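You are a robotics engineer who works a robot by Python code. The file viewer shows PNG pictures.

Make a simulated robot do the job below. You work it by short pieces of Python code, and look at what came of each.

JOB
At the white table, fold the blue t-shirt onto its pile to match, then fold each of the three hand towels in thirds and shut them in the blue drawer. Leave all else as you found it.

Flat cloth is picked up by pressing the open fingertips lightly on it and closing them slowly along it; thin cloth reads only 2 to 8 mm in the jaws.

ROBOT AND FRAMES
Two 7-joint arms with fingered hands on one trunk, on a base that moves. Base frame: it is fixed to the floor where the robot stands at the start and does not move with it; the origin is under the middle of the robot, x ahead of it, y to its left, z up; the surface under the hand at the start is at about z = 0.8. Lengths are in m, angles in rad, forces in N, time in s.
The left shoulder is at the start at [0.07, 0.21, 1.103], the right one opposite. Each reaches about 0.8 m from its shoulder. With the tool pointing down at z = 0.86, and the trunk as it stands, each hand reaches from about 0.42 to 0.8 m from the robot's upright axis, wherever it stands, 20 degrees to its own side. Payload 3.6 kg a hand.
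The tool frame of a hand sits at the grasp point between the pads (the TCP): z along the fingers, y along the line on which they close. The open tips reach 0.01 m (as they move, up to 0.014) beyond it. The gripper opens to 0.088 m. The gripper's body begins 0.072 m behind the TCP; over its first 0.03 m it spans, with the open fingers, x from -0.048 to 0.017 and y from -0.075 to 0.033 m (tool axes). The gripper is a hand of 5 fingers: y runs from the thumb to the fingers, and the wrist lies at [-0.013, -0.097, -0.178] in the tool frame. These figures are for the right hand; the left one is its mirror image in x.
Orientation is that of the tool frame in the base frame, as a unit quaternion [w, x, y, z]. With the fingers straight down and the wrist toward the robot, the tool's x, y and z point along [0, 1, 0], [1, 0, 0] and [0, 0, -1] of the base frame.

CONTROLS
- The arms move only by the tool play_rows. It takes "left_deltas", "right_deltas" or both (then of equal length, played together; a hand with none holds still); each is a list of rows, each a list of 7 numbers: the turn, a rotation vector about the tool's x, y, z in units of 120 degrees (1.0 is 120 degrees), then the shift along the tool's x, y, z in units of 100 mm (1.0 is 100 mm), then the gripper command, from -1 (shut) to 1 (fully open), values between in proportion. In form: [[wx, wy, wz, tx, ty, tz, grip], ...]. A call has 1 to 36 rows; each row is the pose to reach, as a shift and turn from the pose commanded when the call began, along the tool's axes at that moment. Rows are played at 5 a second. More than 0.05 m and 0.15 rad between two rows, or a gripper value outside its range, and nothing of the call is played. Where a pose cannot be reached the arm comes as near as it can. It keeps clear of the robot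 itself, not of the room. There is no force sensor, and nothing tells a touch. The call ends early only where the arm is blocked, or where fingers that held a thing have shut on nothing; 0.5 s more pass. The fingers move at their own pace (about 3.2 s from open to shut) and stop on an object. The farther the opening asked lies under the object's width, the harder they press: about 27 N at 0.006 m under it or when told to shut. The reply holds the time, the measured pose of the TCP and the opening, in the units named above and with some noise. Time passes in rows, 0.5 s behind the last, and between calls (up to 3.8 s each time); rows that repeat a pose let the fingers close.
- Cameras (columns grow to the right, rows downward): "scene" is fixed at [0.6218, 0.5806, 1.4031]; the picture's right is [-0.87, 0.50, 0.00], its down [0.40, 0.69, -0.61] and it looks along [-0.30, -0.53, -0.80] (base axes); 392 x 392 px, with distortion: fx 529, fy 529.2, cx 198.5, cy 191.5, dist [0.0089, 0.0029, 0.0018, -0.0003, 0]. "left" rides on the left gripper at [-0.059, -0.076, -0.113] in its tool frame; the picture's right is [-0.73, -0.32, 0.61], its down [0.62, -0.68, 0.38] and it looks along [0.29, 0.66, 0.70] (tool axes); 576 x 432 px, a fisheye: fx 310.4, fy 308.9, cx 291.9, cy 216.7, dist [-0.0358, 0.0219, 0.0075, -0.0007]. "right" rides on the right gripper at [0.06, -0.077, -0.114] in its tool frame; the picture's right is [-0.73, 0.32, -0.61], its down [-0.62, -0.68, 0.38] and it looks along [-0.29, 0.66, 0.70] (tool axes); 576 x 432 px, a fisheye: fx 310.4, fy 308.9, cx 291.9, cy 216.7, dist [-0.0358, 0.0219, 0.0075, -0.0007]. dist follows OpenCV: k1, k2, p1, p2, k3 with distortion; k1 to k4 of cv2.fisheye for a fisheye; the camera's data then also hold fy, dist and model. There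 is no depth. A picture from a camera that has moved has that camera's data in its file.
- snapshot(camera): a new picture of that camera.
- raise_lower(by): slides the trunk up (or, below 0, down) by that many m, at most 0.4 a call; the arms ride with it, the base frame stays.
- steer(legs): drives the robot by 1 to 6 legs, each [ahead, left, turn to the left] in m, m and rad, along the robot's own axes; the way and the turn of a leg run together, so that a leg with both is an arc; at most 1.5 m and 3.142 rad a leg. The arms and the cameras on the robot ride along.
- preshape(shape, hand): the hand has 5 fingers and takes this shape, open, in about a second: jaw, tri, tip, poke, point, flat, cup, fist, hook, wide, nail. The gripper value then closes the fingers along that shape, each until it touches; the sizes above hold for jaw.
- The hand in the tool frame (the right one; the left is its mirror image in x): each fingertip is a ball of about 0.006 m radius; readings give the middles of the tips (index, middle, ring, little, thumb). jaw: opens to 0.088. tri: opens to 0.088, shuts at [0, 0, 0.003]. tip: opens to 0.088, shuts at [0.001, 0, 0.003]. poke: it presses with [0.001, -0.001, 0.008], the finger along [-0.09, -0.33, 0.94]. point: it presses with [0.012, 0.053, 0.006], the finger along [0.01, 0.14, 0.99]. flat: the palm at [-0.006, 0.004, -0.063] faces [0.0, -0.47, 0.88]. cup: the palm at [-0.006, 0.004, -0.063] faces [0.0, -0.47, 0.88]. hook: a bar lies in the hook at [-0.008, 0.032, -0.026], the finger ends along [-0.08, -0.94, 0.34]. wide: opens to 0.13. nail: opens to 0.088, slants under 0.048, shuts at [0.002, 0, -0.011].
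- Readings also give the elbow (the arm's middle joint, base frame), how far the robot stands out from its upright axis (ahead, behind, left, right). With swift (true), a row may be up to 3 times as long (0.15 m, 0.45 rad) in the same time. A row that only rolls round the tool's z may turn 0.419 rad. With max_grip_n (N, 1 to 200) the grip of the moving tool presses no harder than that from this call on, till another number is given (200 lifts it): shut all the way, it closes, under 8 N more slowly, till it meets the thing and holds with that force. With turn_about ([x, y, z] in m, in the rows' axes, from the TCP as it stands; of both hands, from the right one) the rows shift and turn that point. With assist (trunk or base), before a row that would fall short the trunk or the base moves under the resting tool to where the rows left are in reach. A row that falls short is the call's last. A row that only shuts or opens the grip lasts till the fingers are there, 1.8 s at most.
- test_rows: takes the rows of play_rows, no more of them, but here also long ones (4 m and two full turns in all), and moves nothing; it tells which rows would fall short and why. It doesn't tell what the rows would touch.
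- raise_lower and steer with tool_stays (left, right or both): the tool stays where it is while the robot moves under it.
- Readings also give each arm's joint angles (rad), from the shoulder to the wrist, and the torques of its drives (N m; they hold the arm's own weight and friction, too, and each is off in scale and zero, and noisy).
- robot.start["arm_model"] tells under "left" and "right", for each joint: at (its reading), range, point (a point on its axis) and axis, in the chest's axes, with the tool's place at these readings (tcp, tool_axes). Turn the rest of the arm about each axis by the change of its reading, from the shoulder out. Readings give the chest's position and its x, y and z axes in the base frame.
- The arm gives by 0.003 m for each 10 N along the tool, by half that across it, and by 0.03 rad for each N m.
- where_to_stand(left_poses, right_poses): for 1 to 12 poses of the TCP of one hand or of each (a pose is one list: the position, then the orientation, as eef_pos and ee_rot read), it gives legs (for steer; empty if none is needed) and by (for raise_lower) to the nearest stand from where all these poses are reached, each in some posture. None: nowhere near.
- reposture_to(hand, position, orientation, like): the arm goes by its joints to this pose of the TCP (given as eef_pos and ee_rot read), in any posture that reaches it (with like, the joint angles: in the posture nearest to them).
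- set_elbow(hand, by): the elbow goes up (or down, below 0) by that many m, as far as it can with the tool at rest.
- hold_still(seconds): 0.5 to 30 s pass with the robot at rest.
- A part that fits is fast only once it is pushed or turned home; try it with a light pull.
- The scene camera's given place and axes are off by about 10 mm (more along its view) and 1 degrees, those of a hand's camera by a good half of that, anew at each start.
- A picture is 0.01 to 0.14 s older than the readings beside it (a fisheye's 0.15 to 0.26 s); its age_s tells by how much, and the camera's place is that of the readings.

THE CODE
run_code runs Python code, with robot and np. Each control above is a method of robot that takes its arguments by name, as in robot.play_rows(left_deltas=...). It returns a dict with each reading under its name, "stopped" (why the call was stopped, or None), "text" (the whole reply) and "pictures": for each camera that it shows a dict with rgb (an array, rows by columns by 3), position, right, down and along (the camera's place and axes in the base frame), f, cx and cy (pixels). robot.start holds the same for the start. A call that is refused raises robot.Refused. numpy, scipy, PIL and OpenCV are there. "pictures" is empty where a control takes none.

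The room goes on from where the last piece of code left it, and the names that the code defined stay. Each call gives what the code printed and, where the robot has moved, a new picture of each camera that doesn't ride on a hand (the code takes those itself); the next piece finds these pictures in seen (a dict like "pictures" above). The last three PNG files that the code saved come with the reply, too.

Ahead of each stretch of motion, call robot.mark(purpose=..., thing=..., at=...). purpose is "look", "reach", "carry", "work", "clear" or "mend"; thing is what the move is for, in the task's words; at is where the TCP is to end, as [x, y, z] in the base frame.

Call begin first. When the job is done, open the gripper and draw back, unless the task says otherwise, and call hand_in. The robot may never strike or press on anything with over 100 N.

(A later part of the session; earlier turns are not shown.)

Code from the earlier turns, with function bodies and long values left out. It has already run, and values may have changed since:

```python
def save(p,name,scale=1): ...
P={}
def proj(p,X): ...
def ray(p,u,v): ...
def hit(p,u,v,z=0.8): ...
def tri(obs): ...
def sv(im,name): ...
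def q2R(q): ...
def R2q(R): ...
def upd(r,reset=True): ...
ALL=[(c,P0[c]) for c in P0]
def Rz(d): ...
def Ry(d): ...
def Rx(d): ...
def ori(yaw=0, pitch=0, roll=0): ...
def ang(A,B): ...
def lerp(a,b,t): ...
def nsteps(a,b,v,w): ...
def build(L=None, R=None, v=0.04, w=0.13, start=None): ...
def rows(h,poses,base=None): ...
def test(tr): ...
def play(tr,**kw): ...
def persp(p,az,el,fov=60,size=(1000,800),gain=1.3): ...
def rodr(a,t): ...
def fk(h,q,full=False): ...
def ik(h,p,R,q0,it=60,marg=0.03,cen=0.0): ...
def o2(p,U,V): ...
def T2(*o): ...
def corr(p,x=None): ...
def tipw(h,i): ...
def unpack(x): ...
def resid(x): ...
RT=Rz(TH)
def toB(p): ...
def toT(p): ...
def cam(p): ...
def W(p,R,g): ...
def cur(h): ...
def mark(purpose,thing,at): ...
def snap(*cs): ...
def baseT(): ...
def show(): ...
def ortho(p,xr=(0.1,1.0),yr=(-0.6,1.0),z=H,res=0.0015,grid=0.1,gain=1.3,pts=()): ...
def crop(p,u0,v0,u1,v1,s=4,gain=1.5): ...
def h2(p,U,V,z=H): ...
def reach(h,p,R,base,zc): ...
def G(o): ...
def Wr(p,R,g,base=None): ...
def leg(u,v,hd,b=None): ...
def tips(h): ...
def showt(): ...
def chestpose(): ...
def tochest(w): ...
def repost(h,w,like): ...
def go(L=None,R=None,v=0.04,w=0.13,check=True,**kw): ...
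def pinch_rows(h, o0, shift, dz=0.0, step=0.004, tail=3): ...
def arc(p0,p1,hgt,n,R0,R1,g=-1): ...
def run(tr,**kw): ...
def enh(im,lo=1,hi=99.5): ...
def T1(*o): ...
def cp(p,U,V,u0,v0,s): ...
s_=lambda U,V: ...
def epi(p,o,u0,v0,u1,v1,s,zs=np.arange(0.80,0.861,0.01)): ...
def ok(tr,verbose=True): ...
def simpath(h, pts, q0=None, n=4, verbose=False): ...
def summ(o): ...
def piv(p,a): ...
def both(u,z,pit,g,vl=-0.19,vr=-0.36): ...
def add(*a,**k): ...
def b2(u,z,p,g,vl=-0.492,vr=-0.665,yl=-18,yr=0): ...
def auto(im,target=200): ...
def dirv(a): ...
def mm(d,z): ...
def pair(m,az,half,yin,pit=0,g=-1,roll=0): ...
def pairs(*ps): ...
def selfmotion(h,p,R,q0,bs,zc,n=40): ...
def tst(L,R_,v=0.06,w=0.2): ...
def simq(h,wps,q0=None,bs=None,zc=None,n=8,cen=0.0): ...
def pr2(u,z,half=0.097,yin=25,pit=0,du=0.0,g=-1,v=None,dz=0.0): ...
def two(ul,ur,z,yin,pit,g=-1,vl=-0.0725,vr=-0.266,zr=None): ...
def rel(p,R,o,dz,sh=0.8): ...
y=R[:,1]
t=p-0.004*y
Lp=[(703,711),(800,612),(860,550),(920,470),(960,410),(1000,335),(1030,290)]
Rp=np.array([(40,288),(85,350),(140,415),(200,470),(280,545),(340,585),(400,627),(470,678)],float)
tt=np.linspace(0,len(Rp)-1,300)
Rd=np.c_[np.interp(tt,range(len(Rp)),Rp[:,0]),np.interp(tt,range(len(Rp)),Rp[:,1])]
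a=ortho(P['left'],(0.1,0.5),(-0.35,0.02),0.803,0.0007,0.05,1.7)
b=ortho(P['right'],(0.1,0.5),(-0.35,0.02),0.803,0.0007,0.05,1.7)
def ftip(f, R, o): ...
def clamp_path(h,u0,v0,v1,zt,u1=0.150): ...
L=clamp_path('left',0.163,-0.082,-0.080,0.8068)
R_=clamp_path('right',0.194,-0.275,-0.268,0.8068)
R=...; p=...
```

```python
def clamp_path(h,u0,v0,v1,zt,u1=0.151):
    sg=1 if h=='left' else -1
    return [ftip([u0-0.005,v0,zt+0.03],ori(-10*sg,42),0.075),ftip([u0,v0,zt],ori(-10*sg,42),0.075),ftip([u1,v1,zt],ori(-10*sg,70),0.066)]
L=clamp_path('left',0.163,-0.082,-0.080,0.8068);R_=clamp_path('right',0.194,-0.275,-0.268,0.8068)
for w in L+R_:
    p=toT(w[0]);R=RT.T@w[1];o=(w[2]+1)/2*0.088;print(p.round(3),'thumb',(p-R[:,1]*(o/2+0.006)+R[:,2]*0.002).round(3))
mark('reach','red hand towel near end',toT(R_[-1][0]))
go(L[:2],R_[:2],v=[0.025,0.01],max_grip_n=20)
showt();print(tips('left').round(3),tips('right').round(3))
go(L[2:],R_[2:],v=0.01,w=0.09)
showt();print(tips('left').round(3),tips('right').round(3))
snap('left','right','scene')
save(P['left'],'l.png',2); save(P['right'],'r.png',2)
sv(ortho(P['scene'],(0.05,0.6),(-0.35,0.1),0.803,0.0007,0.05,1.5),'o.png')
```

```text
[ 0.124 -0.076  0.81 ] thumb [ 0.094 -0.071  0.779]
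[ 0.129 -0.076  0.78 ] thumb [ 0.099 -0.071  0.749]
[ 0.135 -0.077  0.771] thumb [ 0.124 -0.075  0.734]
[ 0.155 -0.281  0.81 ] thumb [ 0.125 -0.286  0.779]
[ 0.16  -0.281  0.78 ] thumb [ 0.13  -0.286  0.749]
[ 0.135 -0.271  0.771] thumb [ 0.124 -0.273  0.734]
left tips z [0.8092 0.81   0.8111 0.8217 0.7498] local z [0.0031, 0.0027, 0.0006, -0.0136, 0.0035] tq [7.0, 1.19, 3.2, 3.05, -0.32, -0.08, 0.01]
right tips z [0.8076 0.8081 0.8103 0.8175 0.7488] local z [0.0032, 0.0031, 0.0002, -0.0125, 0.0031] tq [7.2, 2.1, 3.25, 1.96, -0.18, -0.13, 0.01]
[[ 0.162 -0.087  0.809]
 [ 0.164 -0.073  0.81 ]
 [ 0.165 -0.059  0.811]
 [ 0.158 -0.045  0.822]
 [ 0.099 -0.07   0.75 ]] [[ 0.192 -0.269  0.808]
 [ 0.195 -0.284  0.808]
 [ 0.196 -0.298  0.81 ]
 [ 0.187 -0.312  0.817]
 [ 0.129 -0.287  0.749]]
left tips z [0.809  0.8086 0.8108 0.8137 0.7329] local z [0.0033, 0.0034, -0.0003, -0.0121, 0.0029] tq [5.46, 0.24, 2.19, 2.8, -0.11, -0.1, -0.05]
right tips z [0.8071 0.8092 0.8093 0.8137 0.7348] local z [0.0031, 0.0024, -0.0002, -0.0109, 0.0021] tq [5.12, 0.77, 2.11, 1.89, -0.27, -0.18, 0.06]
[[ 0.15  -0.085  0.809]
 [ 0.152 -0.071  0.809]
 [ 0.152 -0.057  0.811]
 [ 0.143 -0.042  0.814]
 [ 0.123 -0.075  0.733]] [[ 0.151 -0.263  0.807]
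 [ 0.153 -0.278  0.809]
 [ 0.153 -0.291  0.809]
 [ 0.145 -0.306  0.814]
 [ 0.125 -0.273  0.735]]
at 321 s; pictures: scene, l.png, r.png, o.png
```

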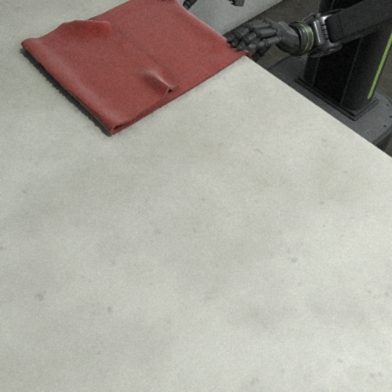

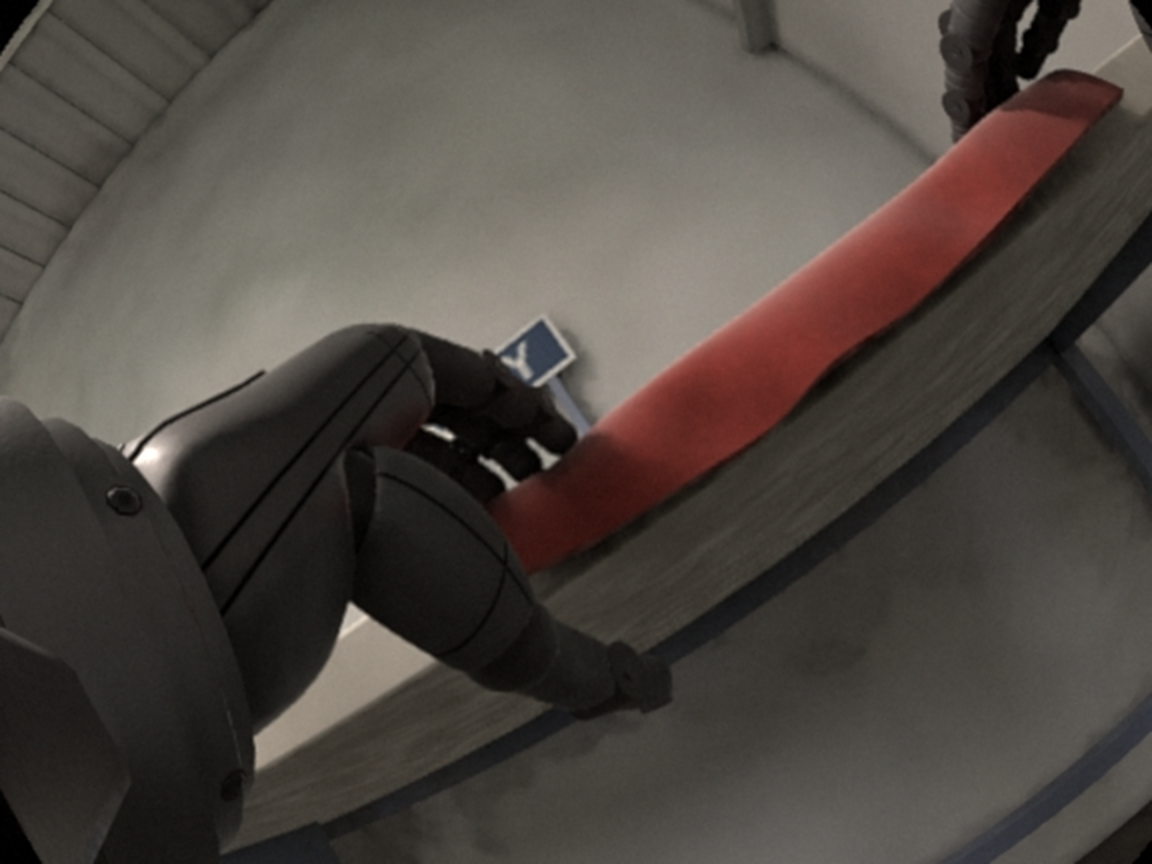

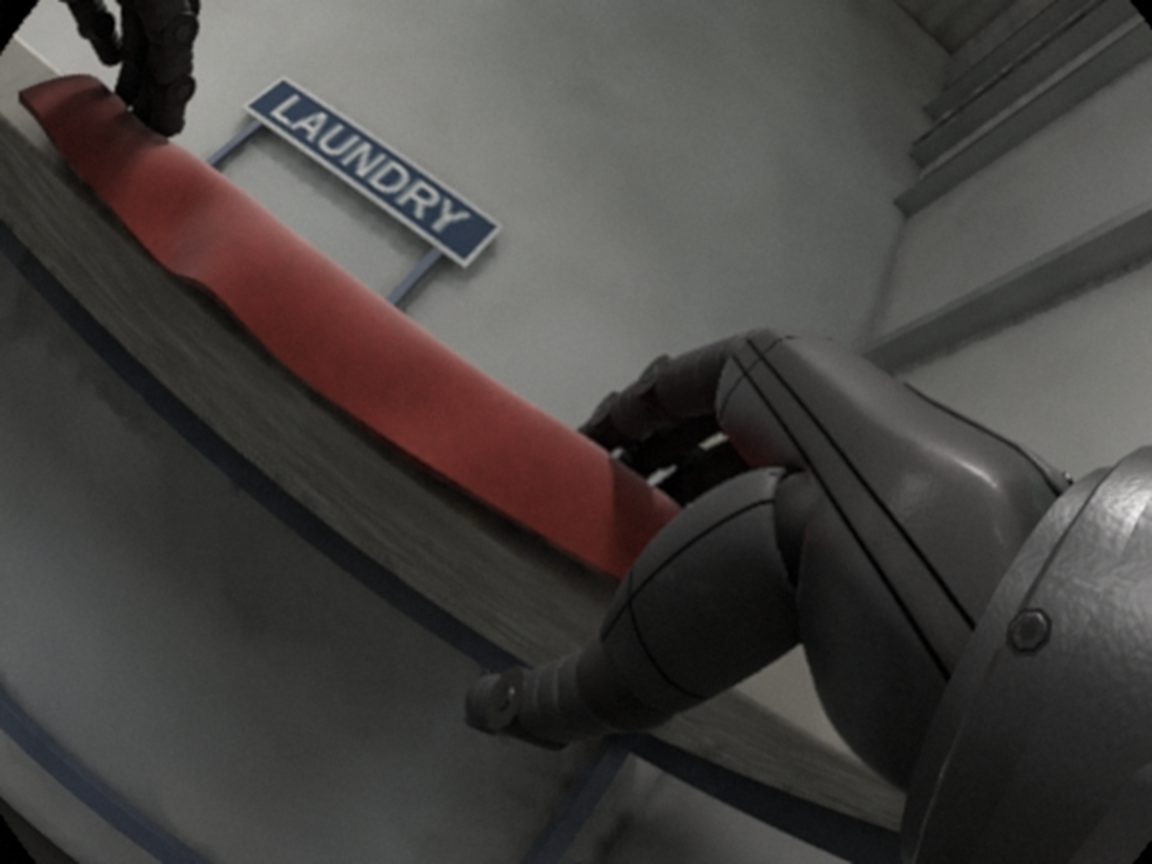

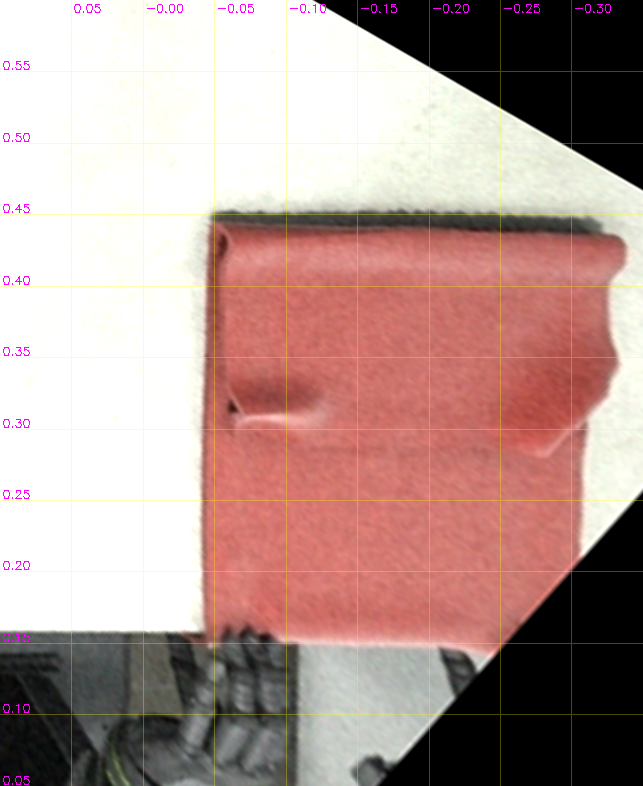

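```python
T2((P['left'],822,375),(P['right'],188,278))
def plane_v(p,U,V,v):
    d=ray(p,(U-.5)/2,(V-.5)/2);t=(v-p['position'][1])/d[1];return (p['position']+t*d).round(4)
for v in(-0.300,-0.306,-0.312): print(plane_v(P['left'],1122,92,v),plane_v(P['left'],1062,70,v))
for v in(-0.036,-0.042,-0.048): print(plane_v(P['right'],20,97,v),plane_v(P['right'],78,75,v))
print(P['left']['position'],P['right']['position'])
sv(np.hstack([crop(P['left'],460,0,576,90,6,2.5),crop(P['right'],0,0,116,90,6,2.5)]),'c.png')
```

```text
[ 0.1316 -0.1522  0.7705] [0.0012 0.0012]
[ 0.125  -0.3     0.7785] [ 0.1345 -0.3     0.801 ]
[ 0.1297 -0.306   0.7799] [ 0.1394 -0.306   0.8031]
[ 0.1343 -0.312   0.7813] [ 0.1443 -0.312   0.8052]
[ 0.14   -0.036   0.7775] [ 0.1491 -0.036   0.8001]
[ 0.1355 -0.042   0.7764] [ 0.1444 -0.042   0.7983]
[ 0.1311 -0.048   0.7753] [ 0.1397 -0.048   0.7965]
[-0.01627431 -0.11673309  0.73567655] [-0.00889538 -0.2365038   0.74117708]
at 321 s; pictures: c.png
```

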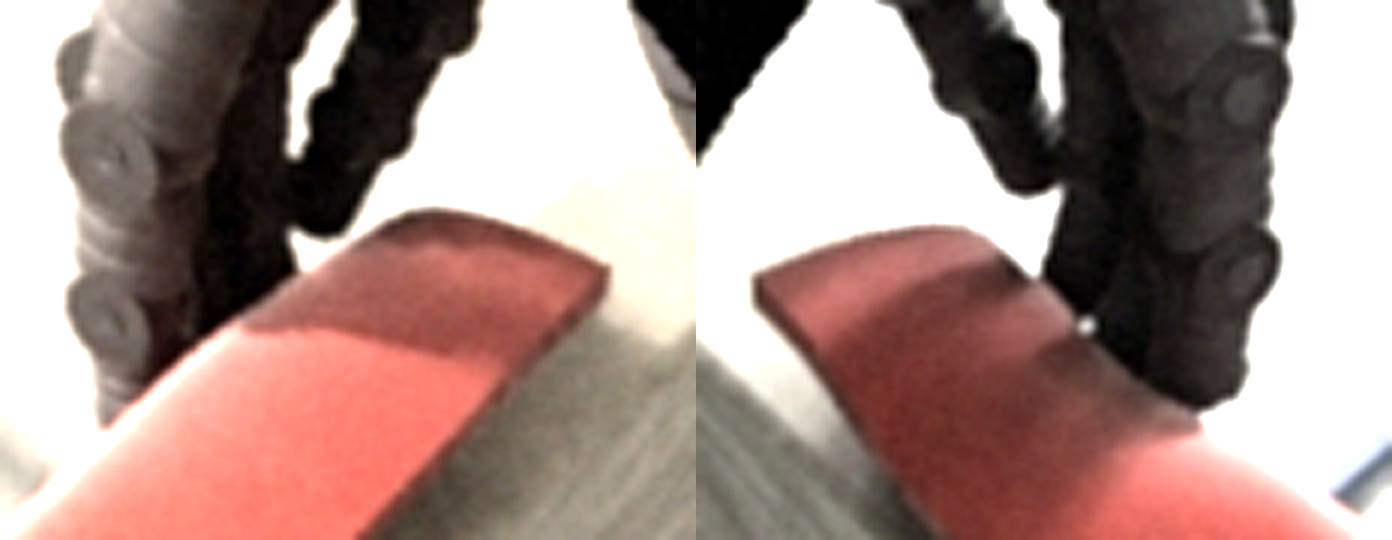

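```python
print([x[0] for x in ALL[-9:]])
pl_,pr_=cam(ALL[-6][1]),cam(ALL[-5][1])
def uz(p,U,V):
    d=ray(p,(U-.5)/2,(V-.5)/2);return p['position'][[0,2]],d[[0,2]]/np.linalg.norm(d[[0,2]])
def isect(*os):
    A=np.zeros((2,2));b=np.zeros(2)
    for o in os:
        c,d=uz(*o);M=np.eye(2)-np.outer(d,d);A+=M;b+=M@c
    return np.linalg.solve(A,b).round(4)
sv(np.vstack([crop(pl_,190,330,370,432,6,1.3),crop(P['left'],100,290,280,392,6,2.2)]),'c.png')
sv(np.vstack([crop(pr_,220,330,400,432,6,1.3),crop(P['right'],320,320,500,422,6,2.2)]),'c2.png')
```

```text
['right', 'left', 'scene', 'left', 'right', 'scene', 'left', 'right', 'scene']
at 321 s; pictures: c.png, c2.png
```

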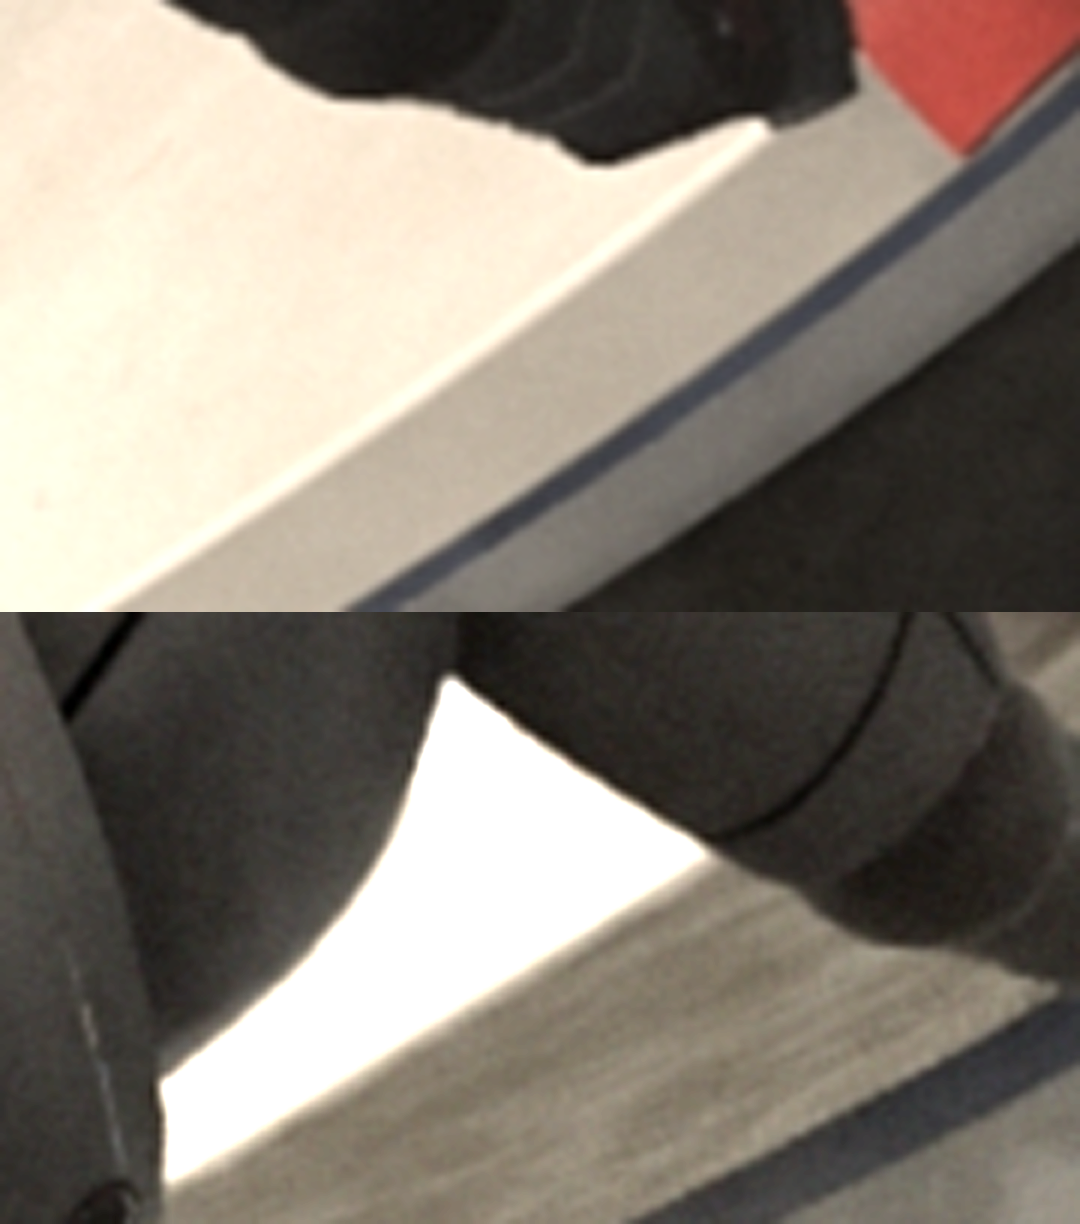

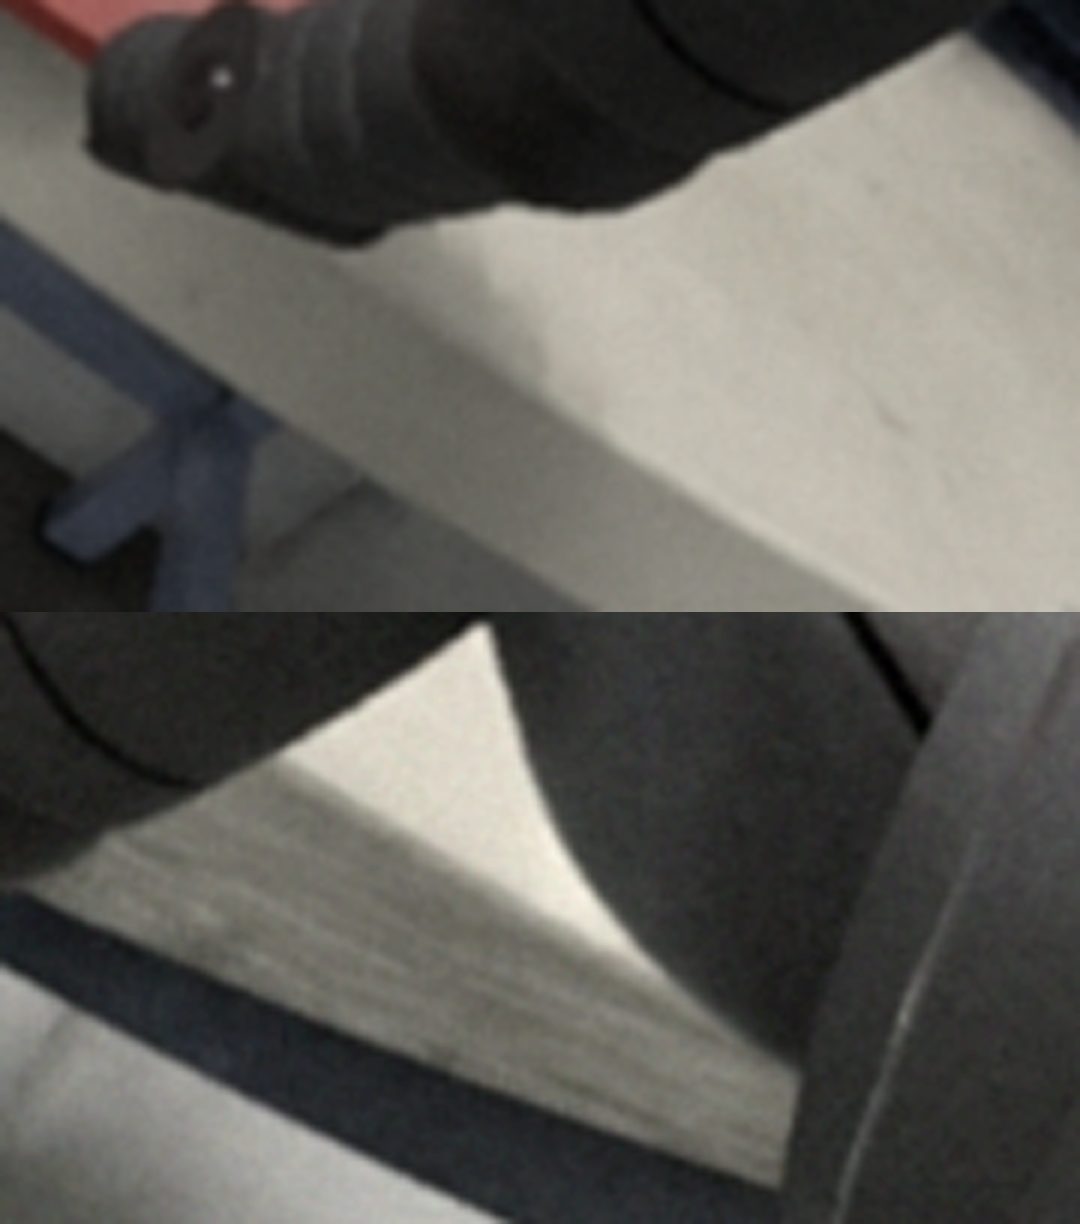

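```python
def c2(u0,v0,s,x,y): return (2*(u0+x/s)-0.5,2*(v0+y/s)-0.5)
print('bottom L',isect((pl_,*c2(190,330,6,600,440)),(P['left'],*c2(100,290,6,450,1027-612))))
print('bottom R',isect((pr_,*c2(220,330,6,400,497)),(P['right'],*c2(320,320,6,450,868-612))))
print('top L',isect((pl_,*c2(190,330,6,500,345)),(P['left'],345,637)), h2(pl_,*c2(190,330,6,500,345),0.799).round(4))
print('top R',h2(pr_,*c2(220,330,6,700,505),0.799).round(4))
```

```text
bottom L [0.1521 0.772 ]
bottom R [0.1499 0.771 ]
top L [0.1521 0.7976] [0.15   0.0226 0.799 ]
top R [ 0.1469 -0.3834  0.799 ]
at 321 s; pictures: none, as the robot has not moved
```

```python
def thumbW(t,R,o):
    return W(np.array(t,float)+R[:,1]*(max(o,0.002)/2+0.006)-R[:,2]*0.003,R,G(o))
def scoop(h,v,dz=0.0,pit=80,du=0.0):
    sg=1 if h=='left' else -1;R=ori(-10*sg,pit)
    seq=[(0.137,0.738,0.064,ori(-10*sg,pit-5)),(0.146,0.742,0.060,R),(0.147,0.747,0.055,R),(0.147,0.752,0.050,R),(0.145,0.757,0.045,R),(0.141,0.763,0.040,R),(0.138,0.770,0.035,R),(0.137,0.776,0.030,R),(0.136,0.782,0.025,R),(0.135,0.787,0.020,R),(0.134,0.792,0.015,R),(0.133,0.797,0.010,R),(0.133,0.802,0.0,R),(0.133,0.803,0.0,R),(0.133,0.803,0.0,R)]
    return [thumbW([u+(du*min(1,max(0,(i-4)/5))),v,z],Rr,o+(dz if o>0 else 0)) for i,(u,z,o,Rr) in enumerate(seq)]
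L=scoop('left',-0.076);R_=scoop('right',-0.272)
mark('reach','red hand towel near end',toT(R_[-1][0]))
run({'left':L,'right':R_})
show();showt()
snap('left','right')
save(P['left'],'l.png',2); save(P['right'],'r.png',2)
```

```text
t 325.3 stopped None baseT [-0.339 -0.169  0.118] chest z 1.2241
left [ 0.1308 -0.0754  0.8111] cmd [ 0.1313 -0.0757  0.8104] angerr 0.008 open 0.0 q [0.169, 0.394, -1.105, 1.196, -2.1, -1.269, 2.56] elbow [-0.21  0.13  0.94]
right [ 0.1317 -0.2728  0.8098] cmd [ 0.1313 -0.2723  0.8104] angerr 0.006 open 0.0 q [0.159, 0.407, -1.087, 1.199, -2.1, -1.267, 2.571] elbow [-0.21 -0.48  0.94]
left tips z [0.8145 0.8135 0.8106 0.8135 0.8029] local z [0.0041, 0.0052, -0.0006, -0.01, 0.0038] tq [5.73, 0.74, 2.09, 3.76, -0.21, -0.55, 0.01]
right tips z [0.8121 0.8111 0.8082 0.8112 0.8004] local z [0.0021, 0.0045, -0.0005, -0.0093, 0.0032] tq [6.13, 0.72, 2.41, 3.26, -0.28, -0.58, 0.04]
at 326 s; pictures: scene, l.png, r.png
```

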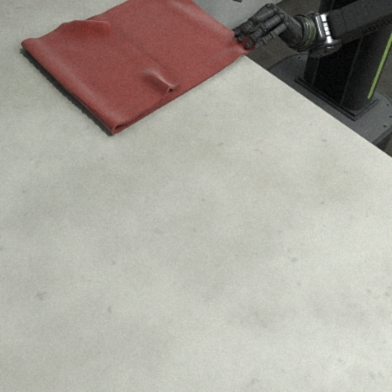

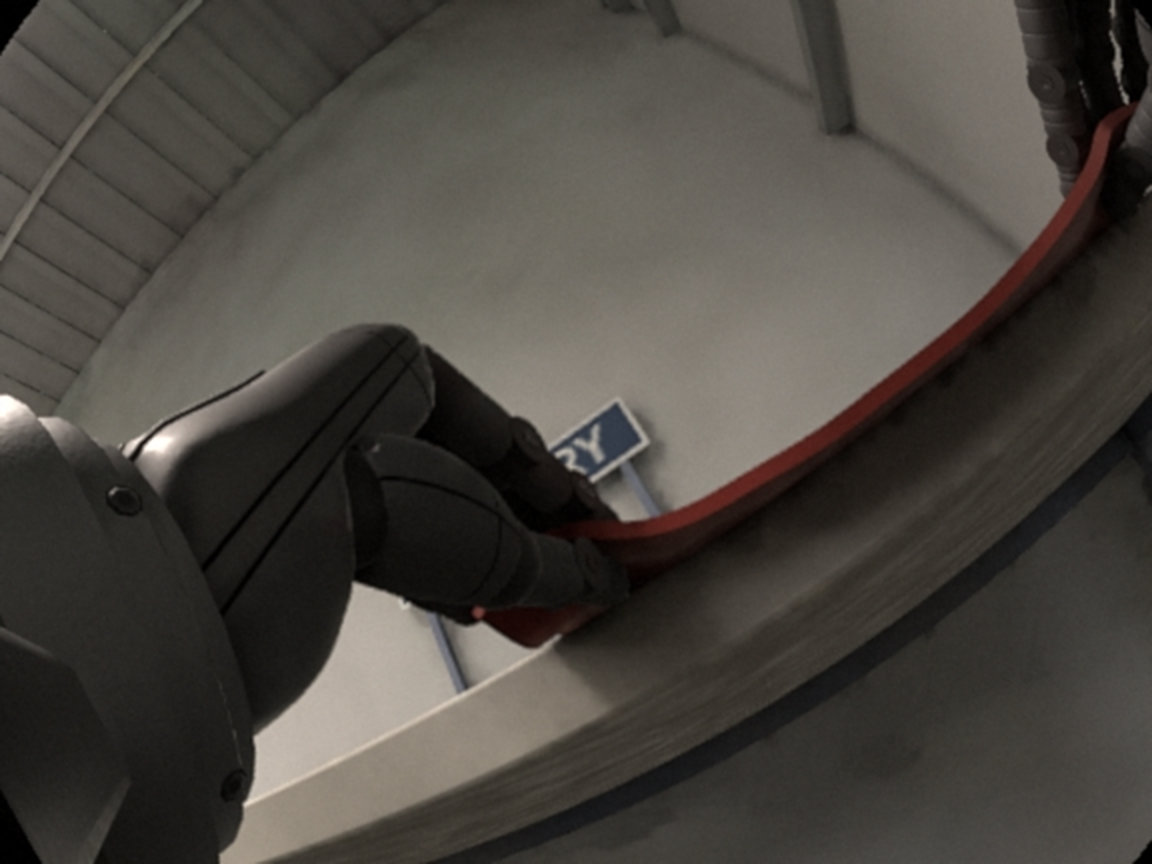

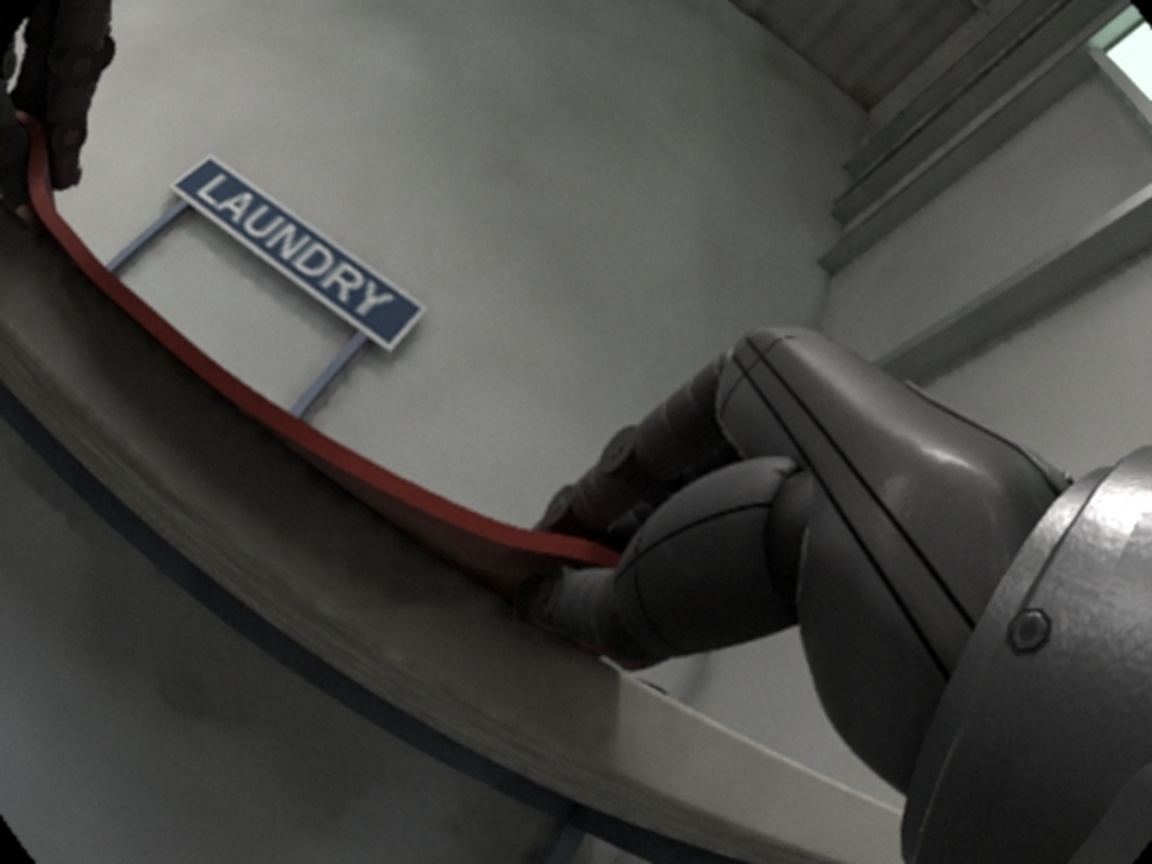

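```python
def tw(u,z,pit,yin=10,g=-1,vl=-0.075,vr=-0.272): return W([u,vl,z],ori(-yin,pit),g),W([u,vr,z],ori(yin,pit),g)
pull=[tw(0.09,0.825,75),tw(0.018,0.85,62)]
fold=[tw(0.05,0.895,52),tw(0.11,0.925,38),tw(0.18,0.92,20),tw(0.24,0.885,3),tw(0.275,0.84,-15)]
print(tst(*pairs(*pull),0.03,0.13));print(tst(*pairs(*pull,*fold),0.03,0.13))
for o in simq('left',pairs(*pull,*fold)[0],cen=0.15): print(o)
```

```text
(5, 'every row is in reach')
(19, 'every row is in reach')
(array([ 0.04,  0.5 , -1.08,  1.48, -2.03, -1.18,  2.4 ]), np.float64(0.0))
(array([-0.21,  0.65, -1.  ,  1.92, -1.83, -1.01,  2.06]), np.float64(0.0))
(array([-0.24,  0.65, -0.83,  2.18, -1.36, -0.8 ,  1.61]), np.float64(0.0))
(array([-0.02,  0.58, -0.71,  2.28, -0.56, -0.91,  0.99]), np.float64(0.0))
(array([ 0.3 ,  0.45, -0.64,  2.07,  0.  , -1.17,  0.65]), np.float64(0.0))
(array([ 0.78,  0.51, -1.  ,  1.65,  0.43, -1.19,  0.78]), np.float64(0.0))
(array([ 1.15,  0.34, -1.45,  1.07,  1.  , -1.05,  0.65]), np.float64(0.0))
at 328 s; pictures: scene
```

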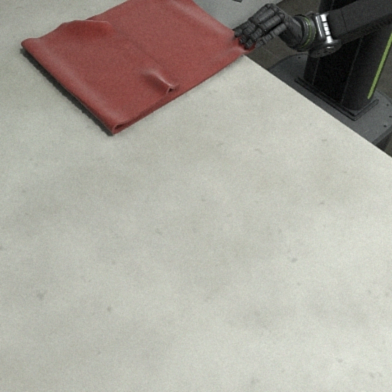

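```python
mark('work','red hand towel (second fold)',[0.275,-0.272,0.84])
go(*pairs(*pull,*fold[:2]),v=0.03)
show()
snap('left','right','scene')
save(P['left'],'l.png',2); save(P['right'],'r.png',2)
sv(ortho(P['scene'],(0.05,0.6),(-0.35,0.1),0.803,0.0007,0.05,1.5),'o.png')
```

```text
t 330.3 stopped None baseT [-0.339 -0.169  0.118] chest z 1.2241
left [ 0.1088 -0.0749  0.9254] cmd [ 0.11  -0.075  0.925] angerr 0.008 open 0.0 q [0.084, 0.674, -0.846, 2.279, -0.6, -0.974, 1.129] elbow [-0.23  0.21  0.97]
right [ 0.1095 -0.272   0.9252] cmd [ 0.11  -0.272  0.925] angerr 0.003 open 0.0 q [0.08, 0.7, -0.836, 2.288, -0.588, -0.974, 1.15] elbow [-0.23 -0.56  0.98]
at 331 s; pictures: scene, l.png, r.png, o.png
```

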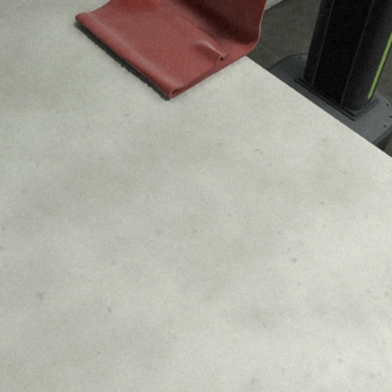

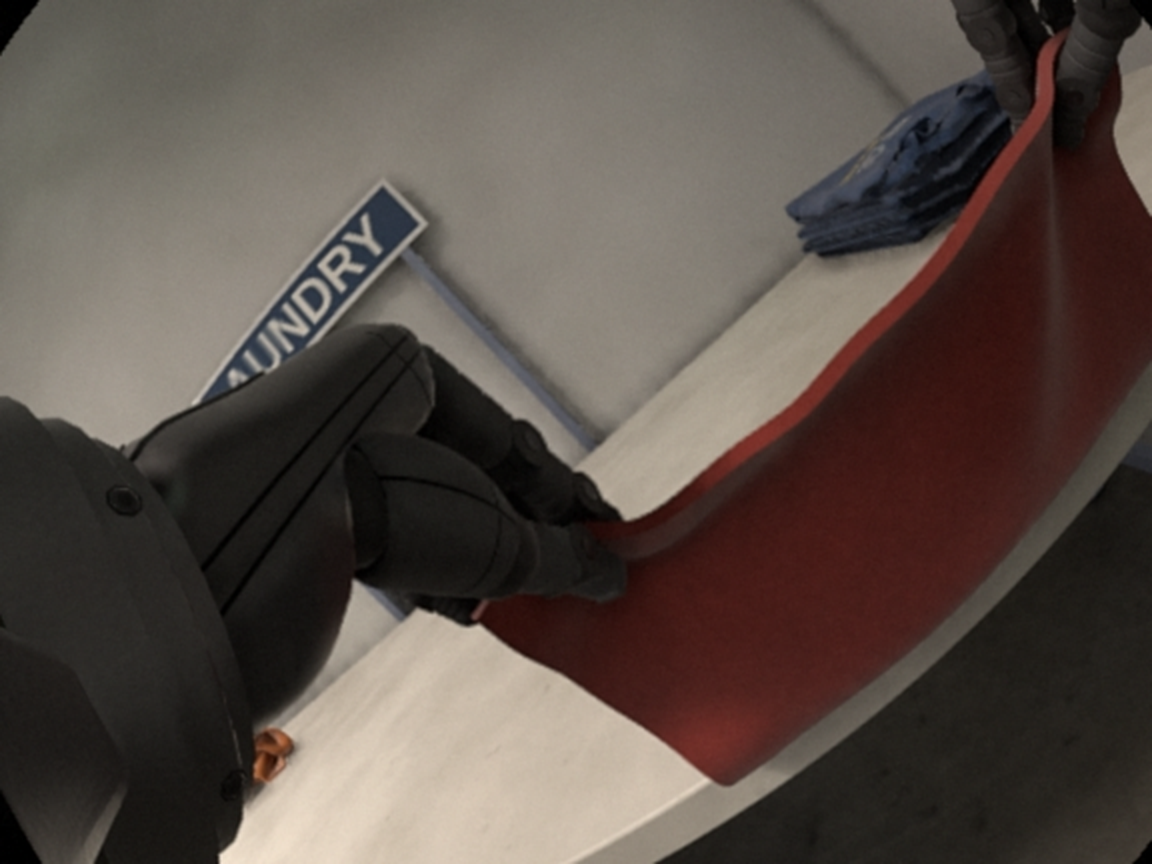

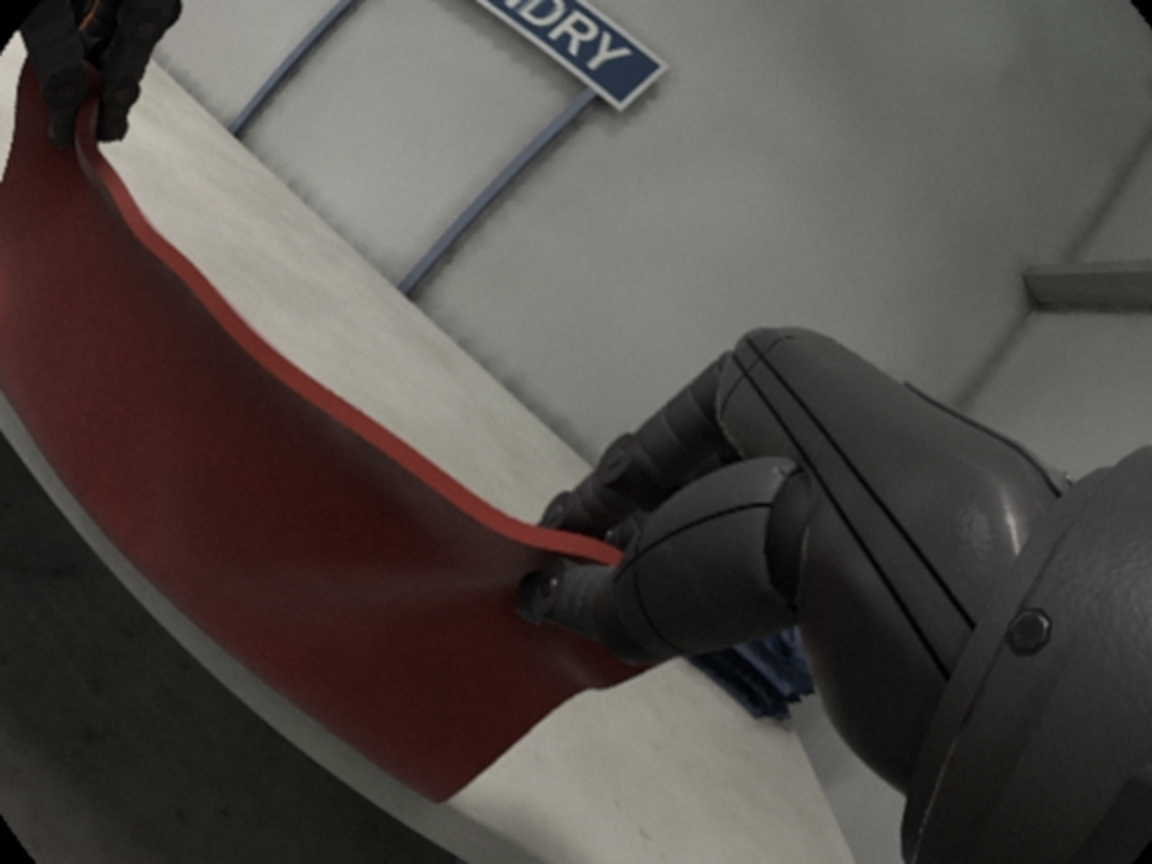

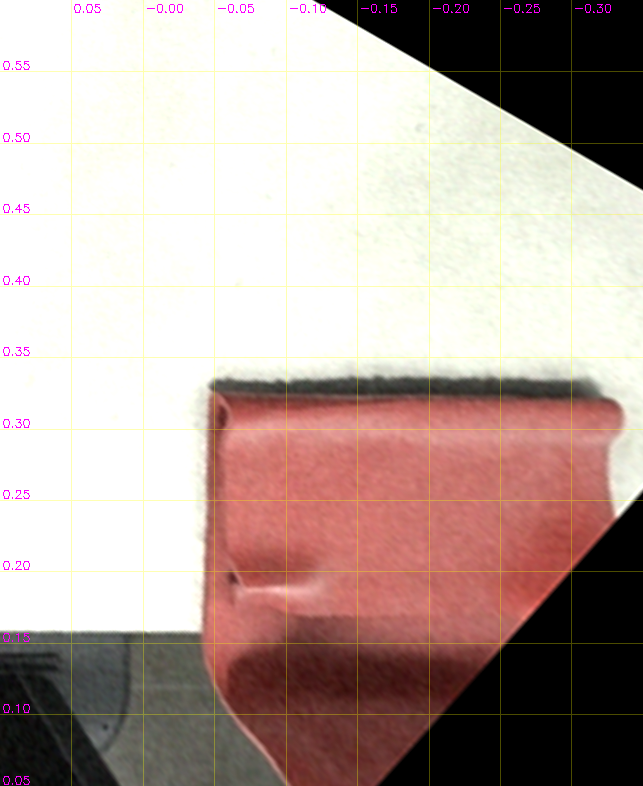

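```python
f2=[tw(0.18,0.922,20),tw(0.245,0.885,0),tw(0.283,0.836,-20)]
print(tst(*pairs(*f2),0.03,0.13))
go(*pairs(*f2),v=[0.03,0.03,0.02])
show()
snap('left','right','scene')
save(P['left'],'l.png',2); save(P['right'],'r.png',2)
sv(crop(P['scene'],60,0,270,110,5,1.6),'c.png')
```

```text
(9, 'every row is in reach')
t 333.5 stopped None baseT [-0.339 -0.169  0.118] chest z 1.2232
left [ 0.2826 -0.0753  0.8367] cmd [ 0.283 -0.075  0.836] angerr 0.002 open 0.0 q [0.969, 0.185, -0.939, 0.918, 0.702, -1.271, 0.384] elbow [-0.01  0.07  1.06]
right [ 0.2835 -0.2716  0.8352] cmd [ 0.283 -0.272  0.836] angerr 0.004 open 0.0 q [0.96, 0.197, -0.918, 0.92, 0.696, -1.274, 0.368] elbow [-0.01 -0.42  1.06]
at 334 s; pictures: scene, l.png, r.png, c.png
```

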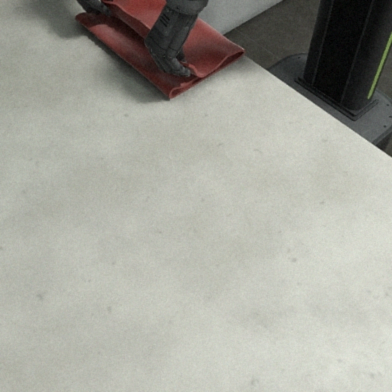

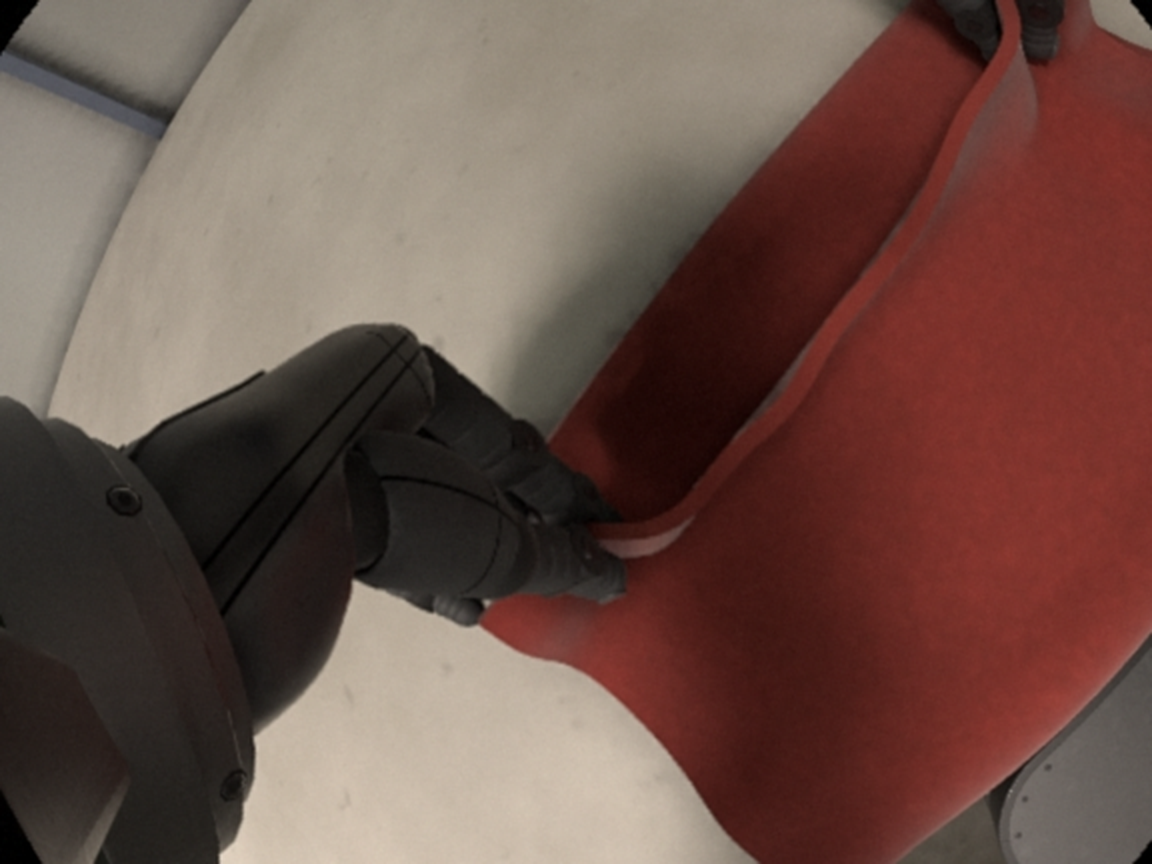

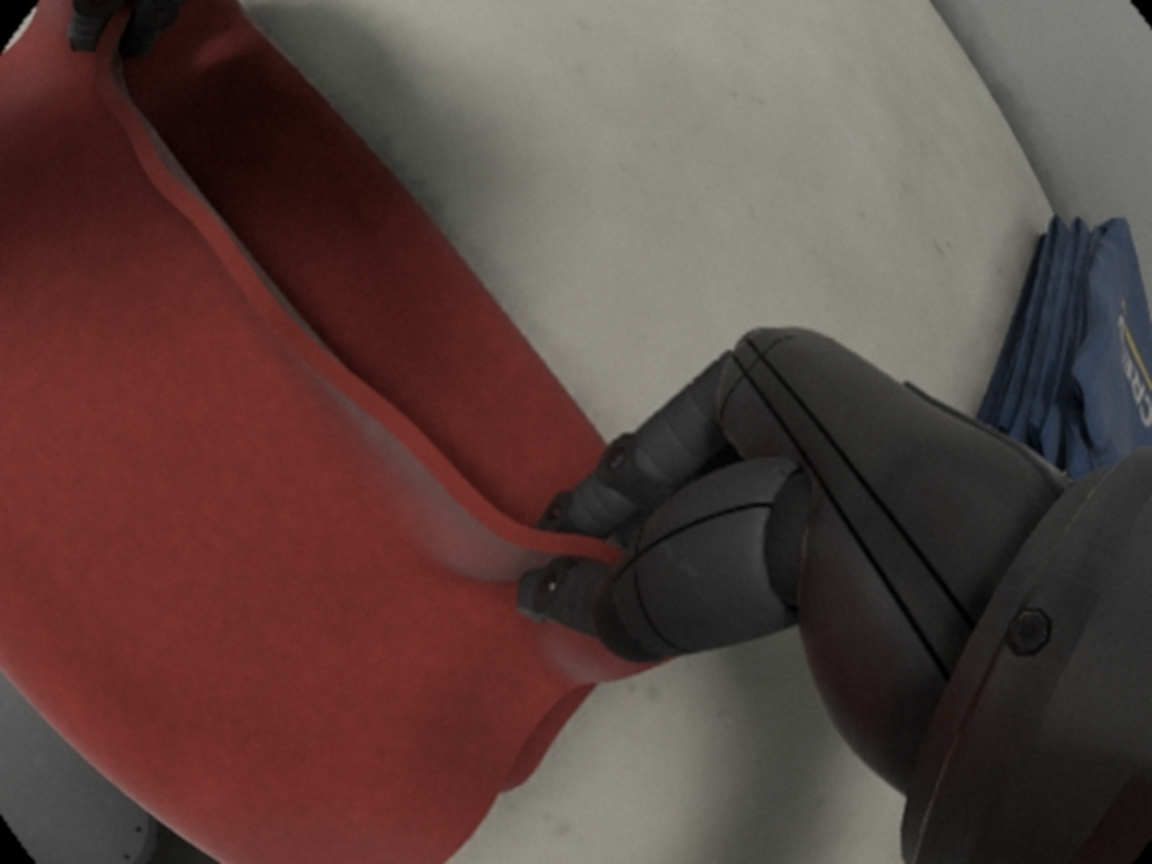

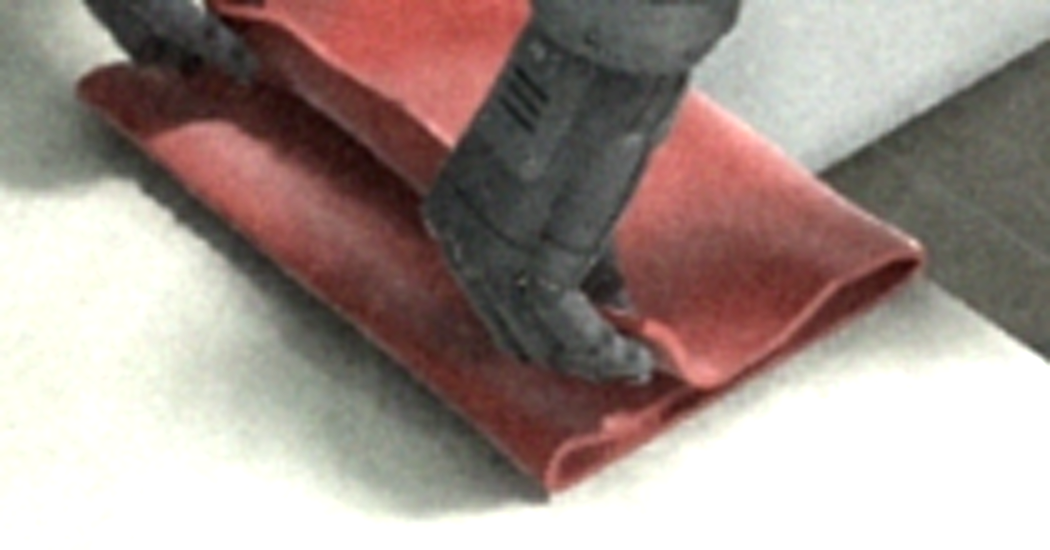

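```python
pl,Rl,_=cur('left');pr,Rr,_=cur('right')
mark('clear','red hand towel',[0.26,-0.272,0.98])
def rel2(p,R,o,du,dz): return W(p+R[:,1]*(o/2)*0.9+[du,0,dz],R,G(o))
L=[rel2(pl,Rl,0.015,0.002,0.002),rel2(pl,Rl,0.03,0.004,0.006),rel2(pl,Rl,0.045,0.007,0.012),rel2(pl,Rl,0.05,0.01,0.025),W([0.29,-0.07,0.90],ori(-10,-8),G(0.046)),W([0.23,-0.06,1.0],ori(-12,5),G(0.046))]
R_=[rel2(pr,Rr,0.015,0.002,0.002),rel2(pr,Rr,0.03,0.004,0.006),rel2(pr,Rr,0.045,0.007,0.012),rel2(pr,Rr,0.05,0.01,0.025),W([0.29,-0.272,0.90],ori(10,-8),G(0.046)),W([0.23,-0.28,1.0],ori(12,5),G(0.046))]
print(tst(L,R_,0.03,0.13))
go(L,R_,v=[0.01,0.01,0.01,0.02,0.03,0.04])
show()
snap('left','right','scene')
save(P['left'],'l.png',2); save(P['right'],'r.png',2)
sv(crop(P['scene'],60,0,270,110,5,1.6),'c.png')
```

```text
(10, 'every row is in reach')
t 336.8 stopped None baseT [-0.339 -0.169  0.118] chest z 1.2239
left [ 0.2292 -0.0602  1.0009] cmd [ 0.23 -0.06  1.  ] angerr 0.003 open 0.0449 q [1.161, 0.71, -1.227, 1.888, 0.716, -1.265, 0.934] elbow [-0.04  0.22  1.13]
right [ 0.2299 -0.2803  0.9999] cmd [ 0.23 -0.28  1.  ] angerr 0.005 open 0.0452 q [1.143, 0.714, -1.206, 1.888, 0.714, -1.271, 0.929] elbow [-0.04 -0.56  1.13]
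at 337 s; pictures: scene, l.png, r.png, c.png
```

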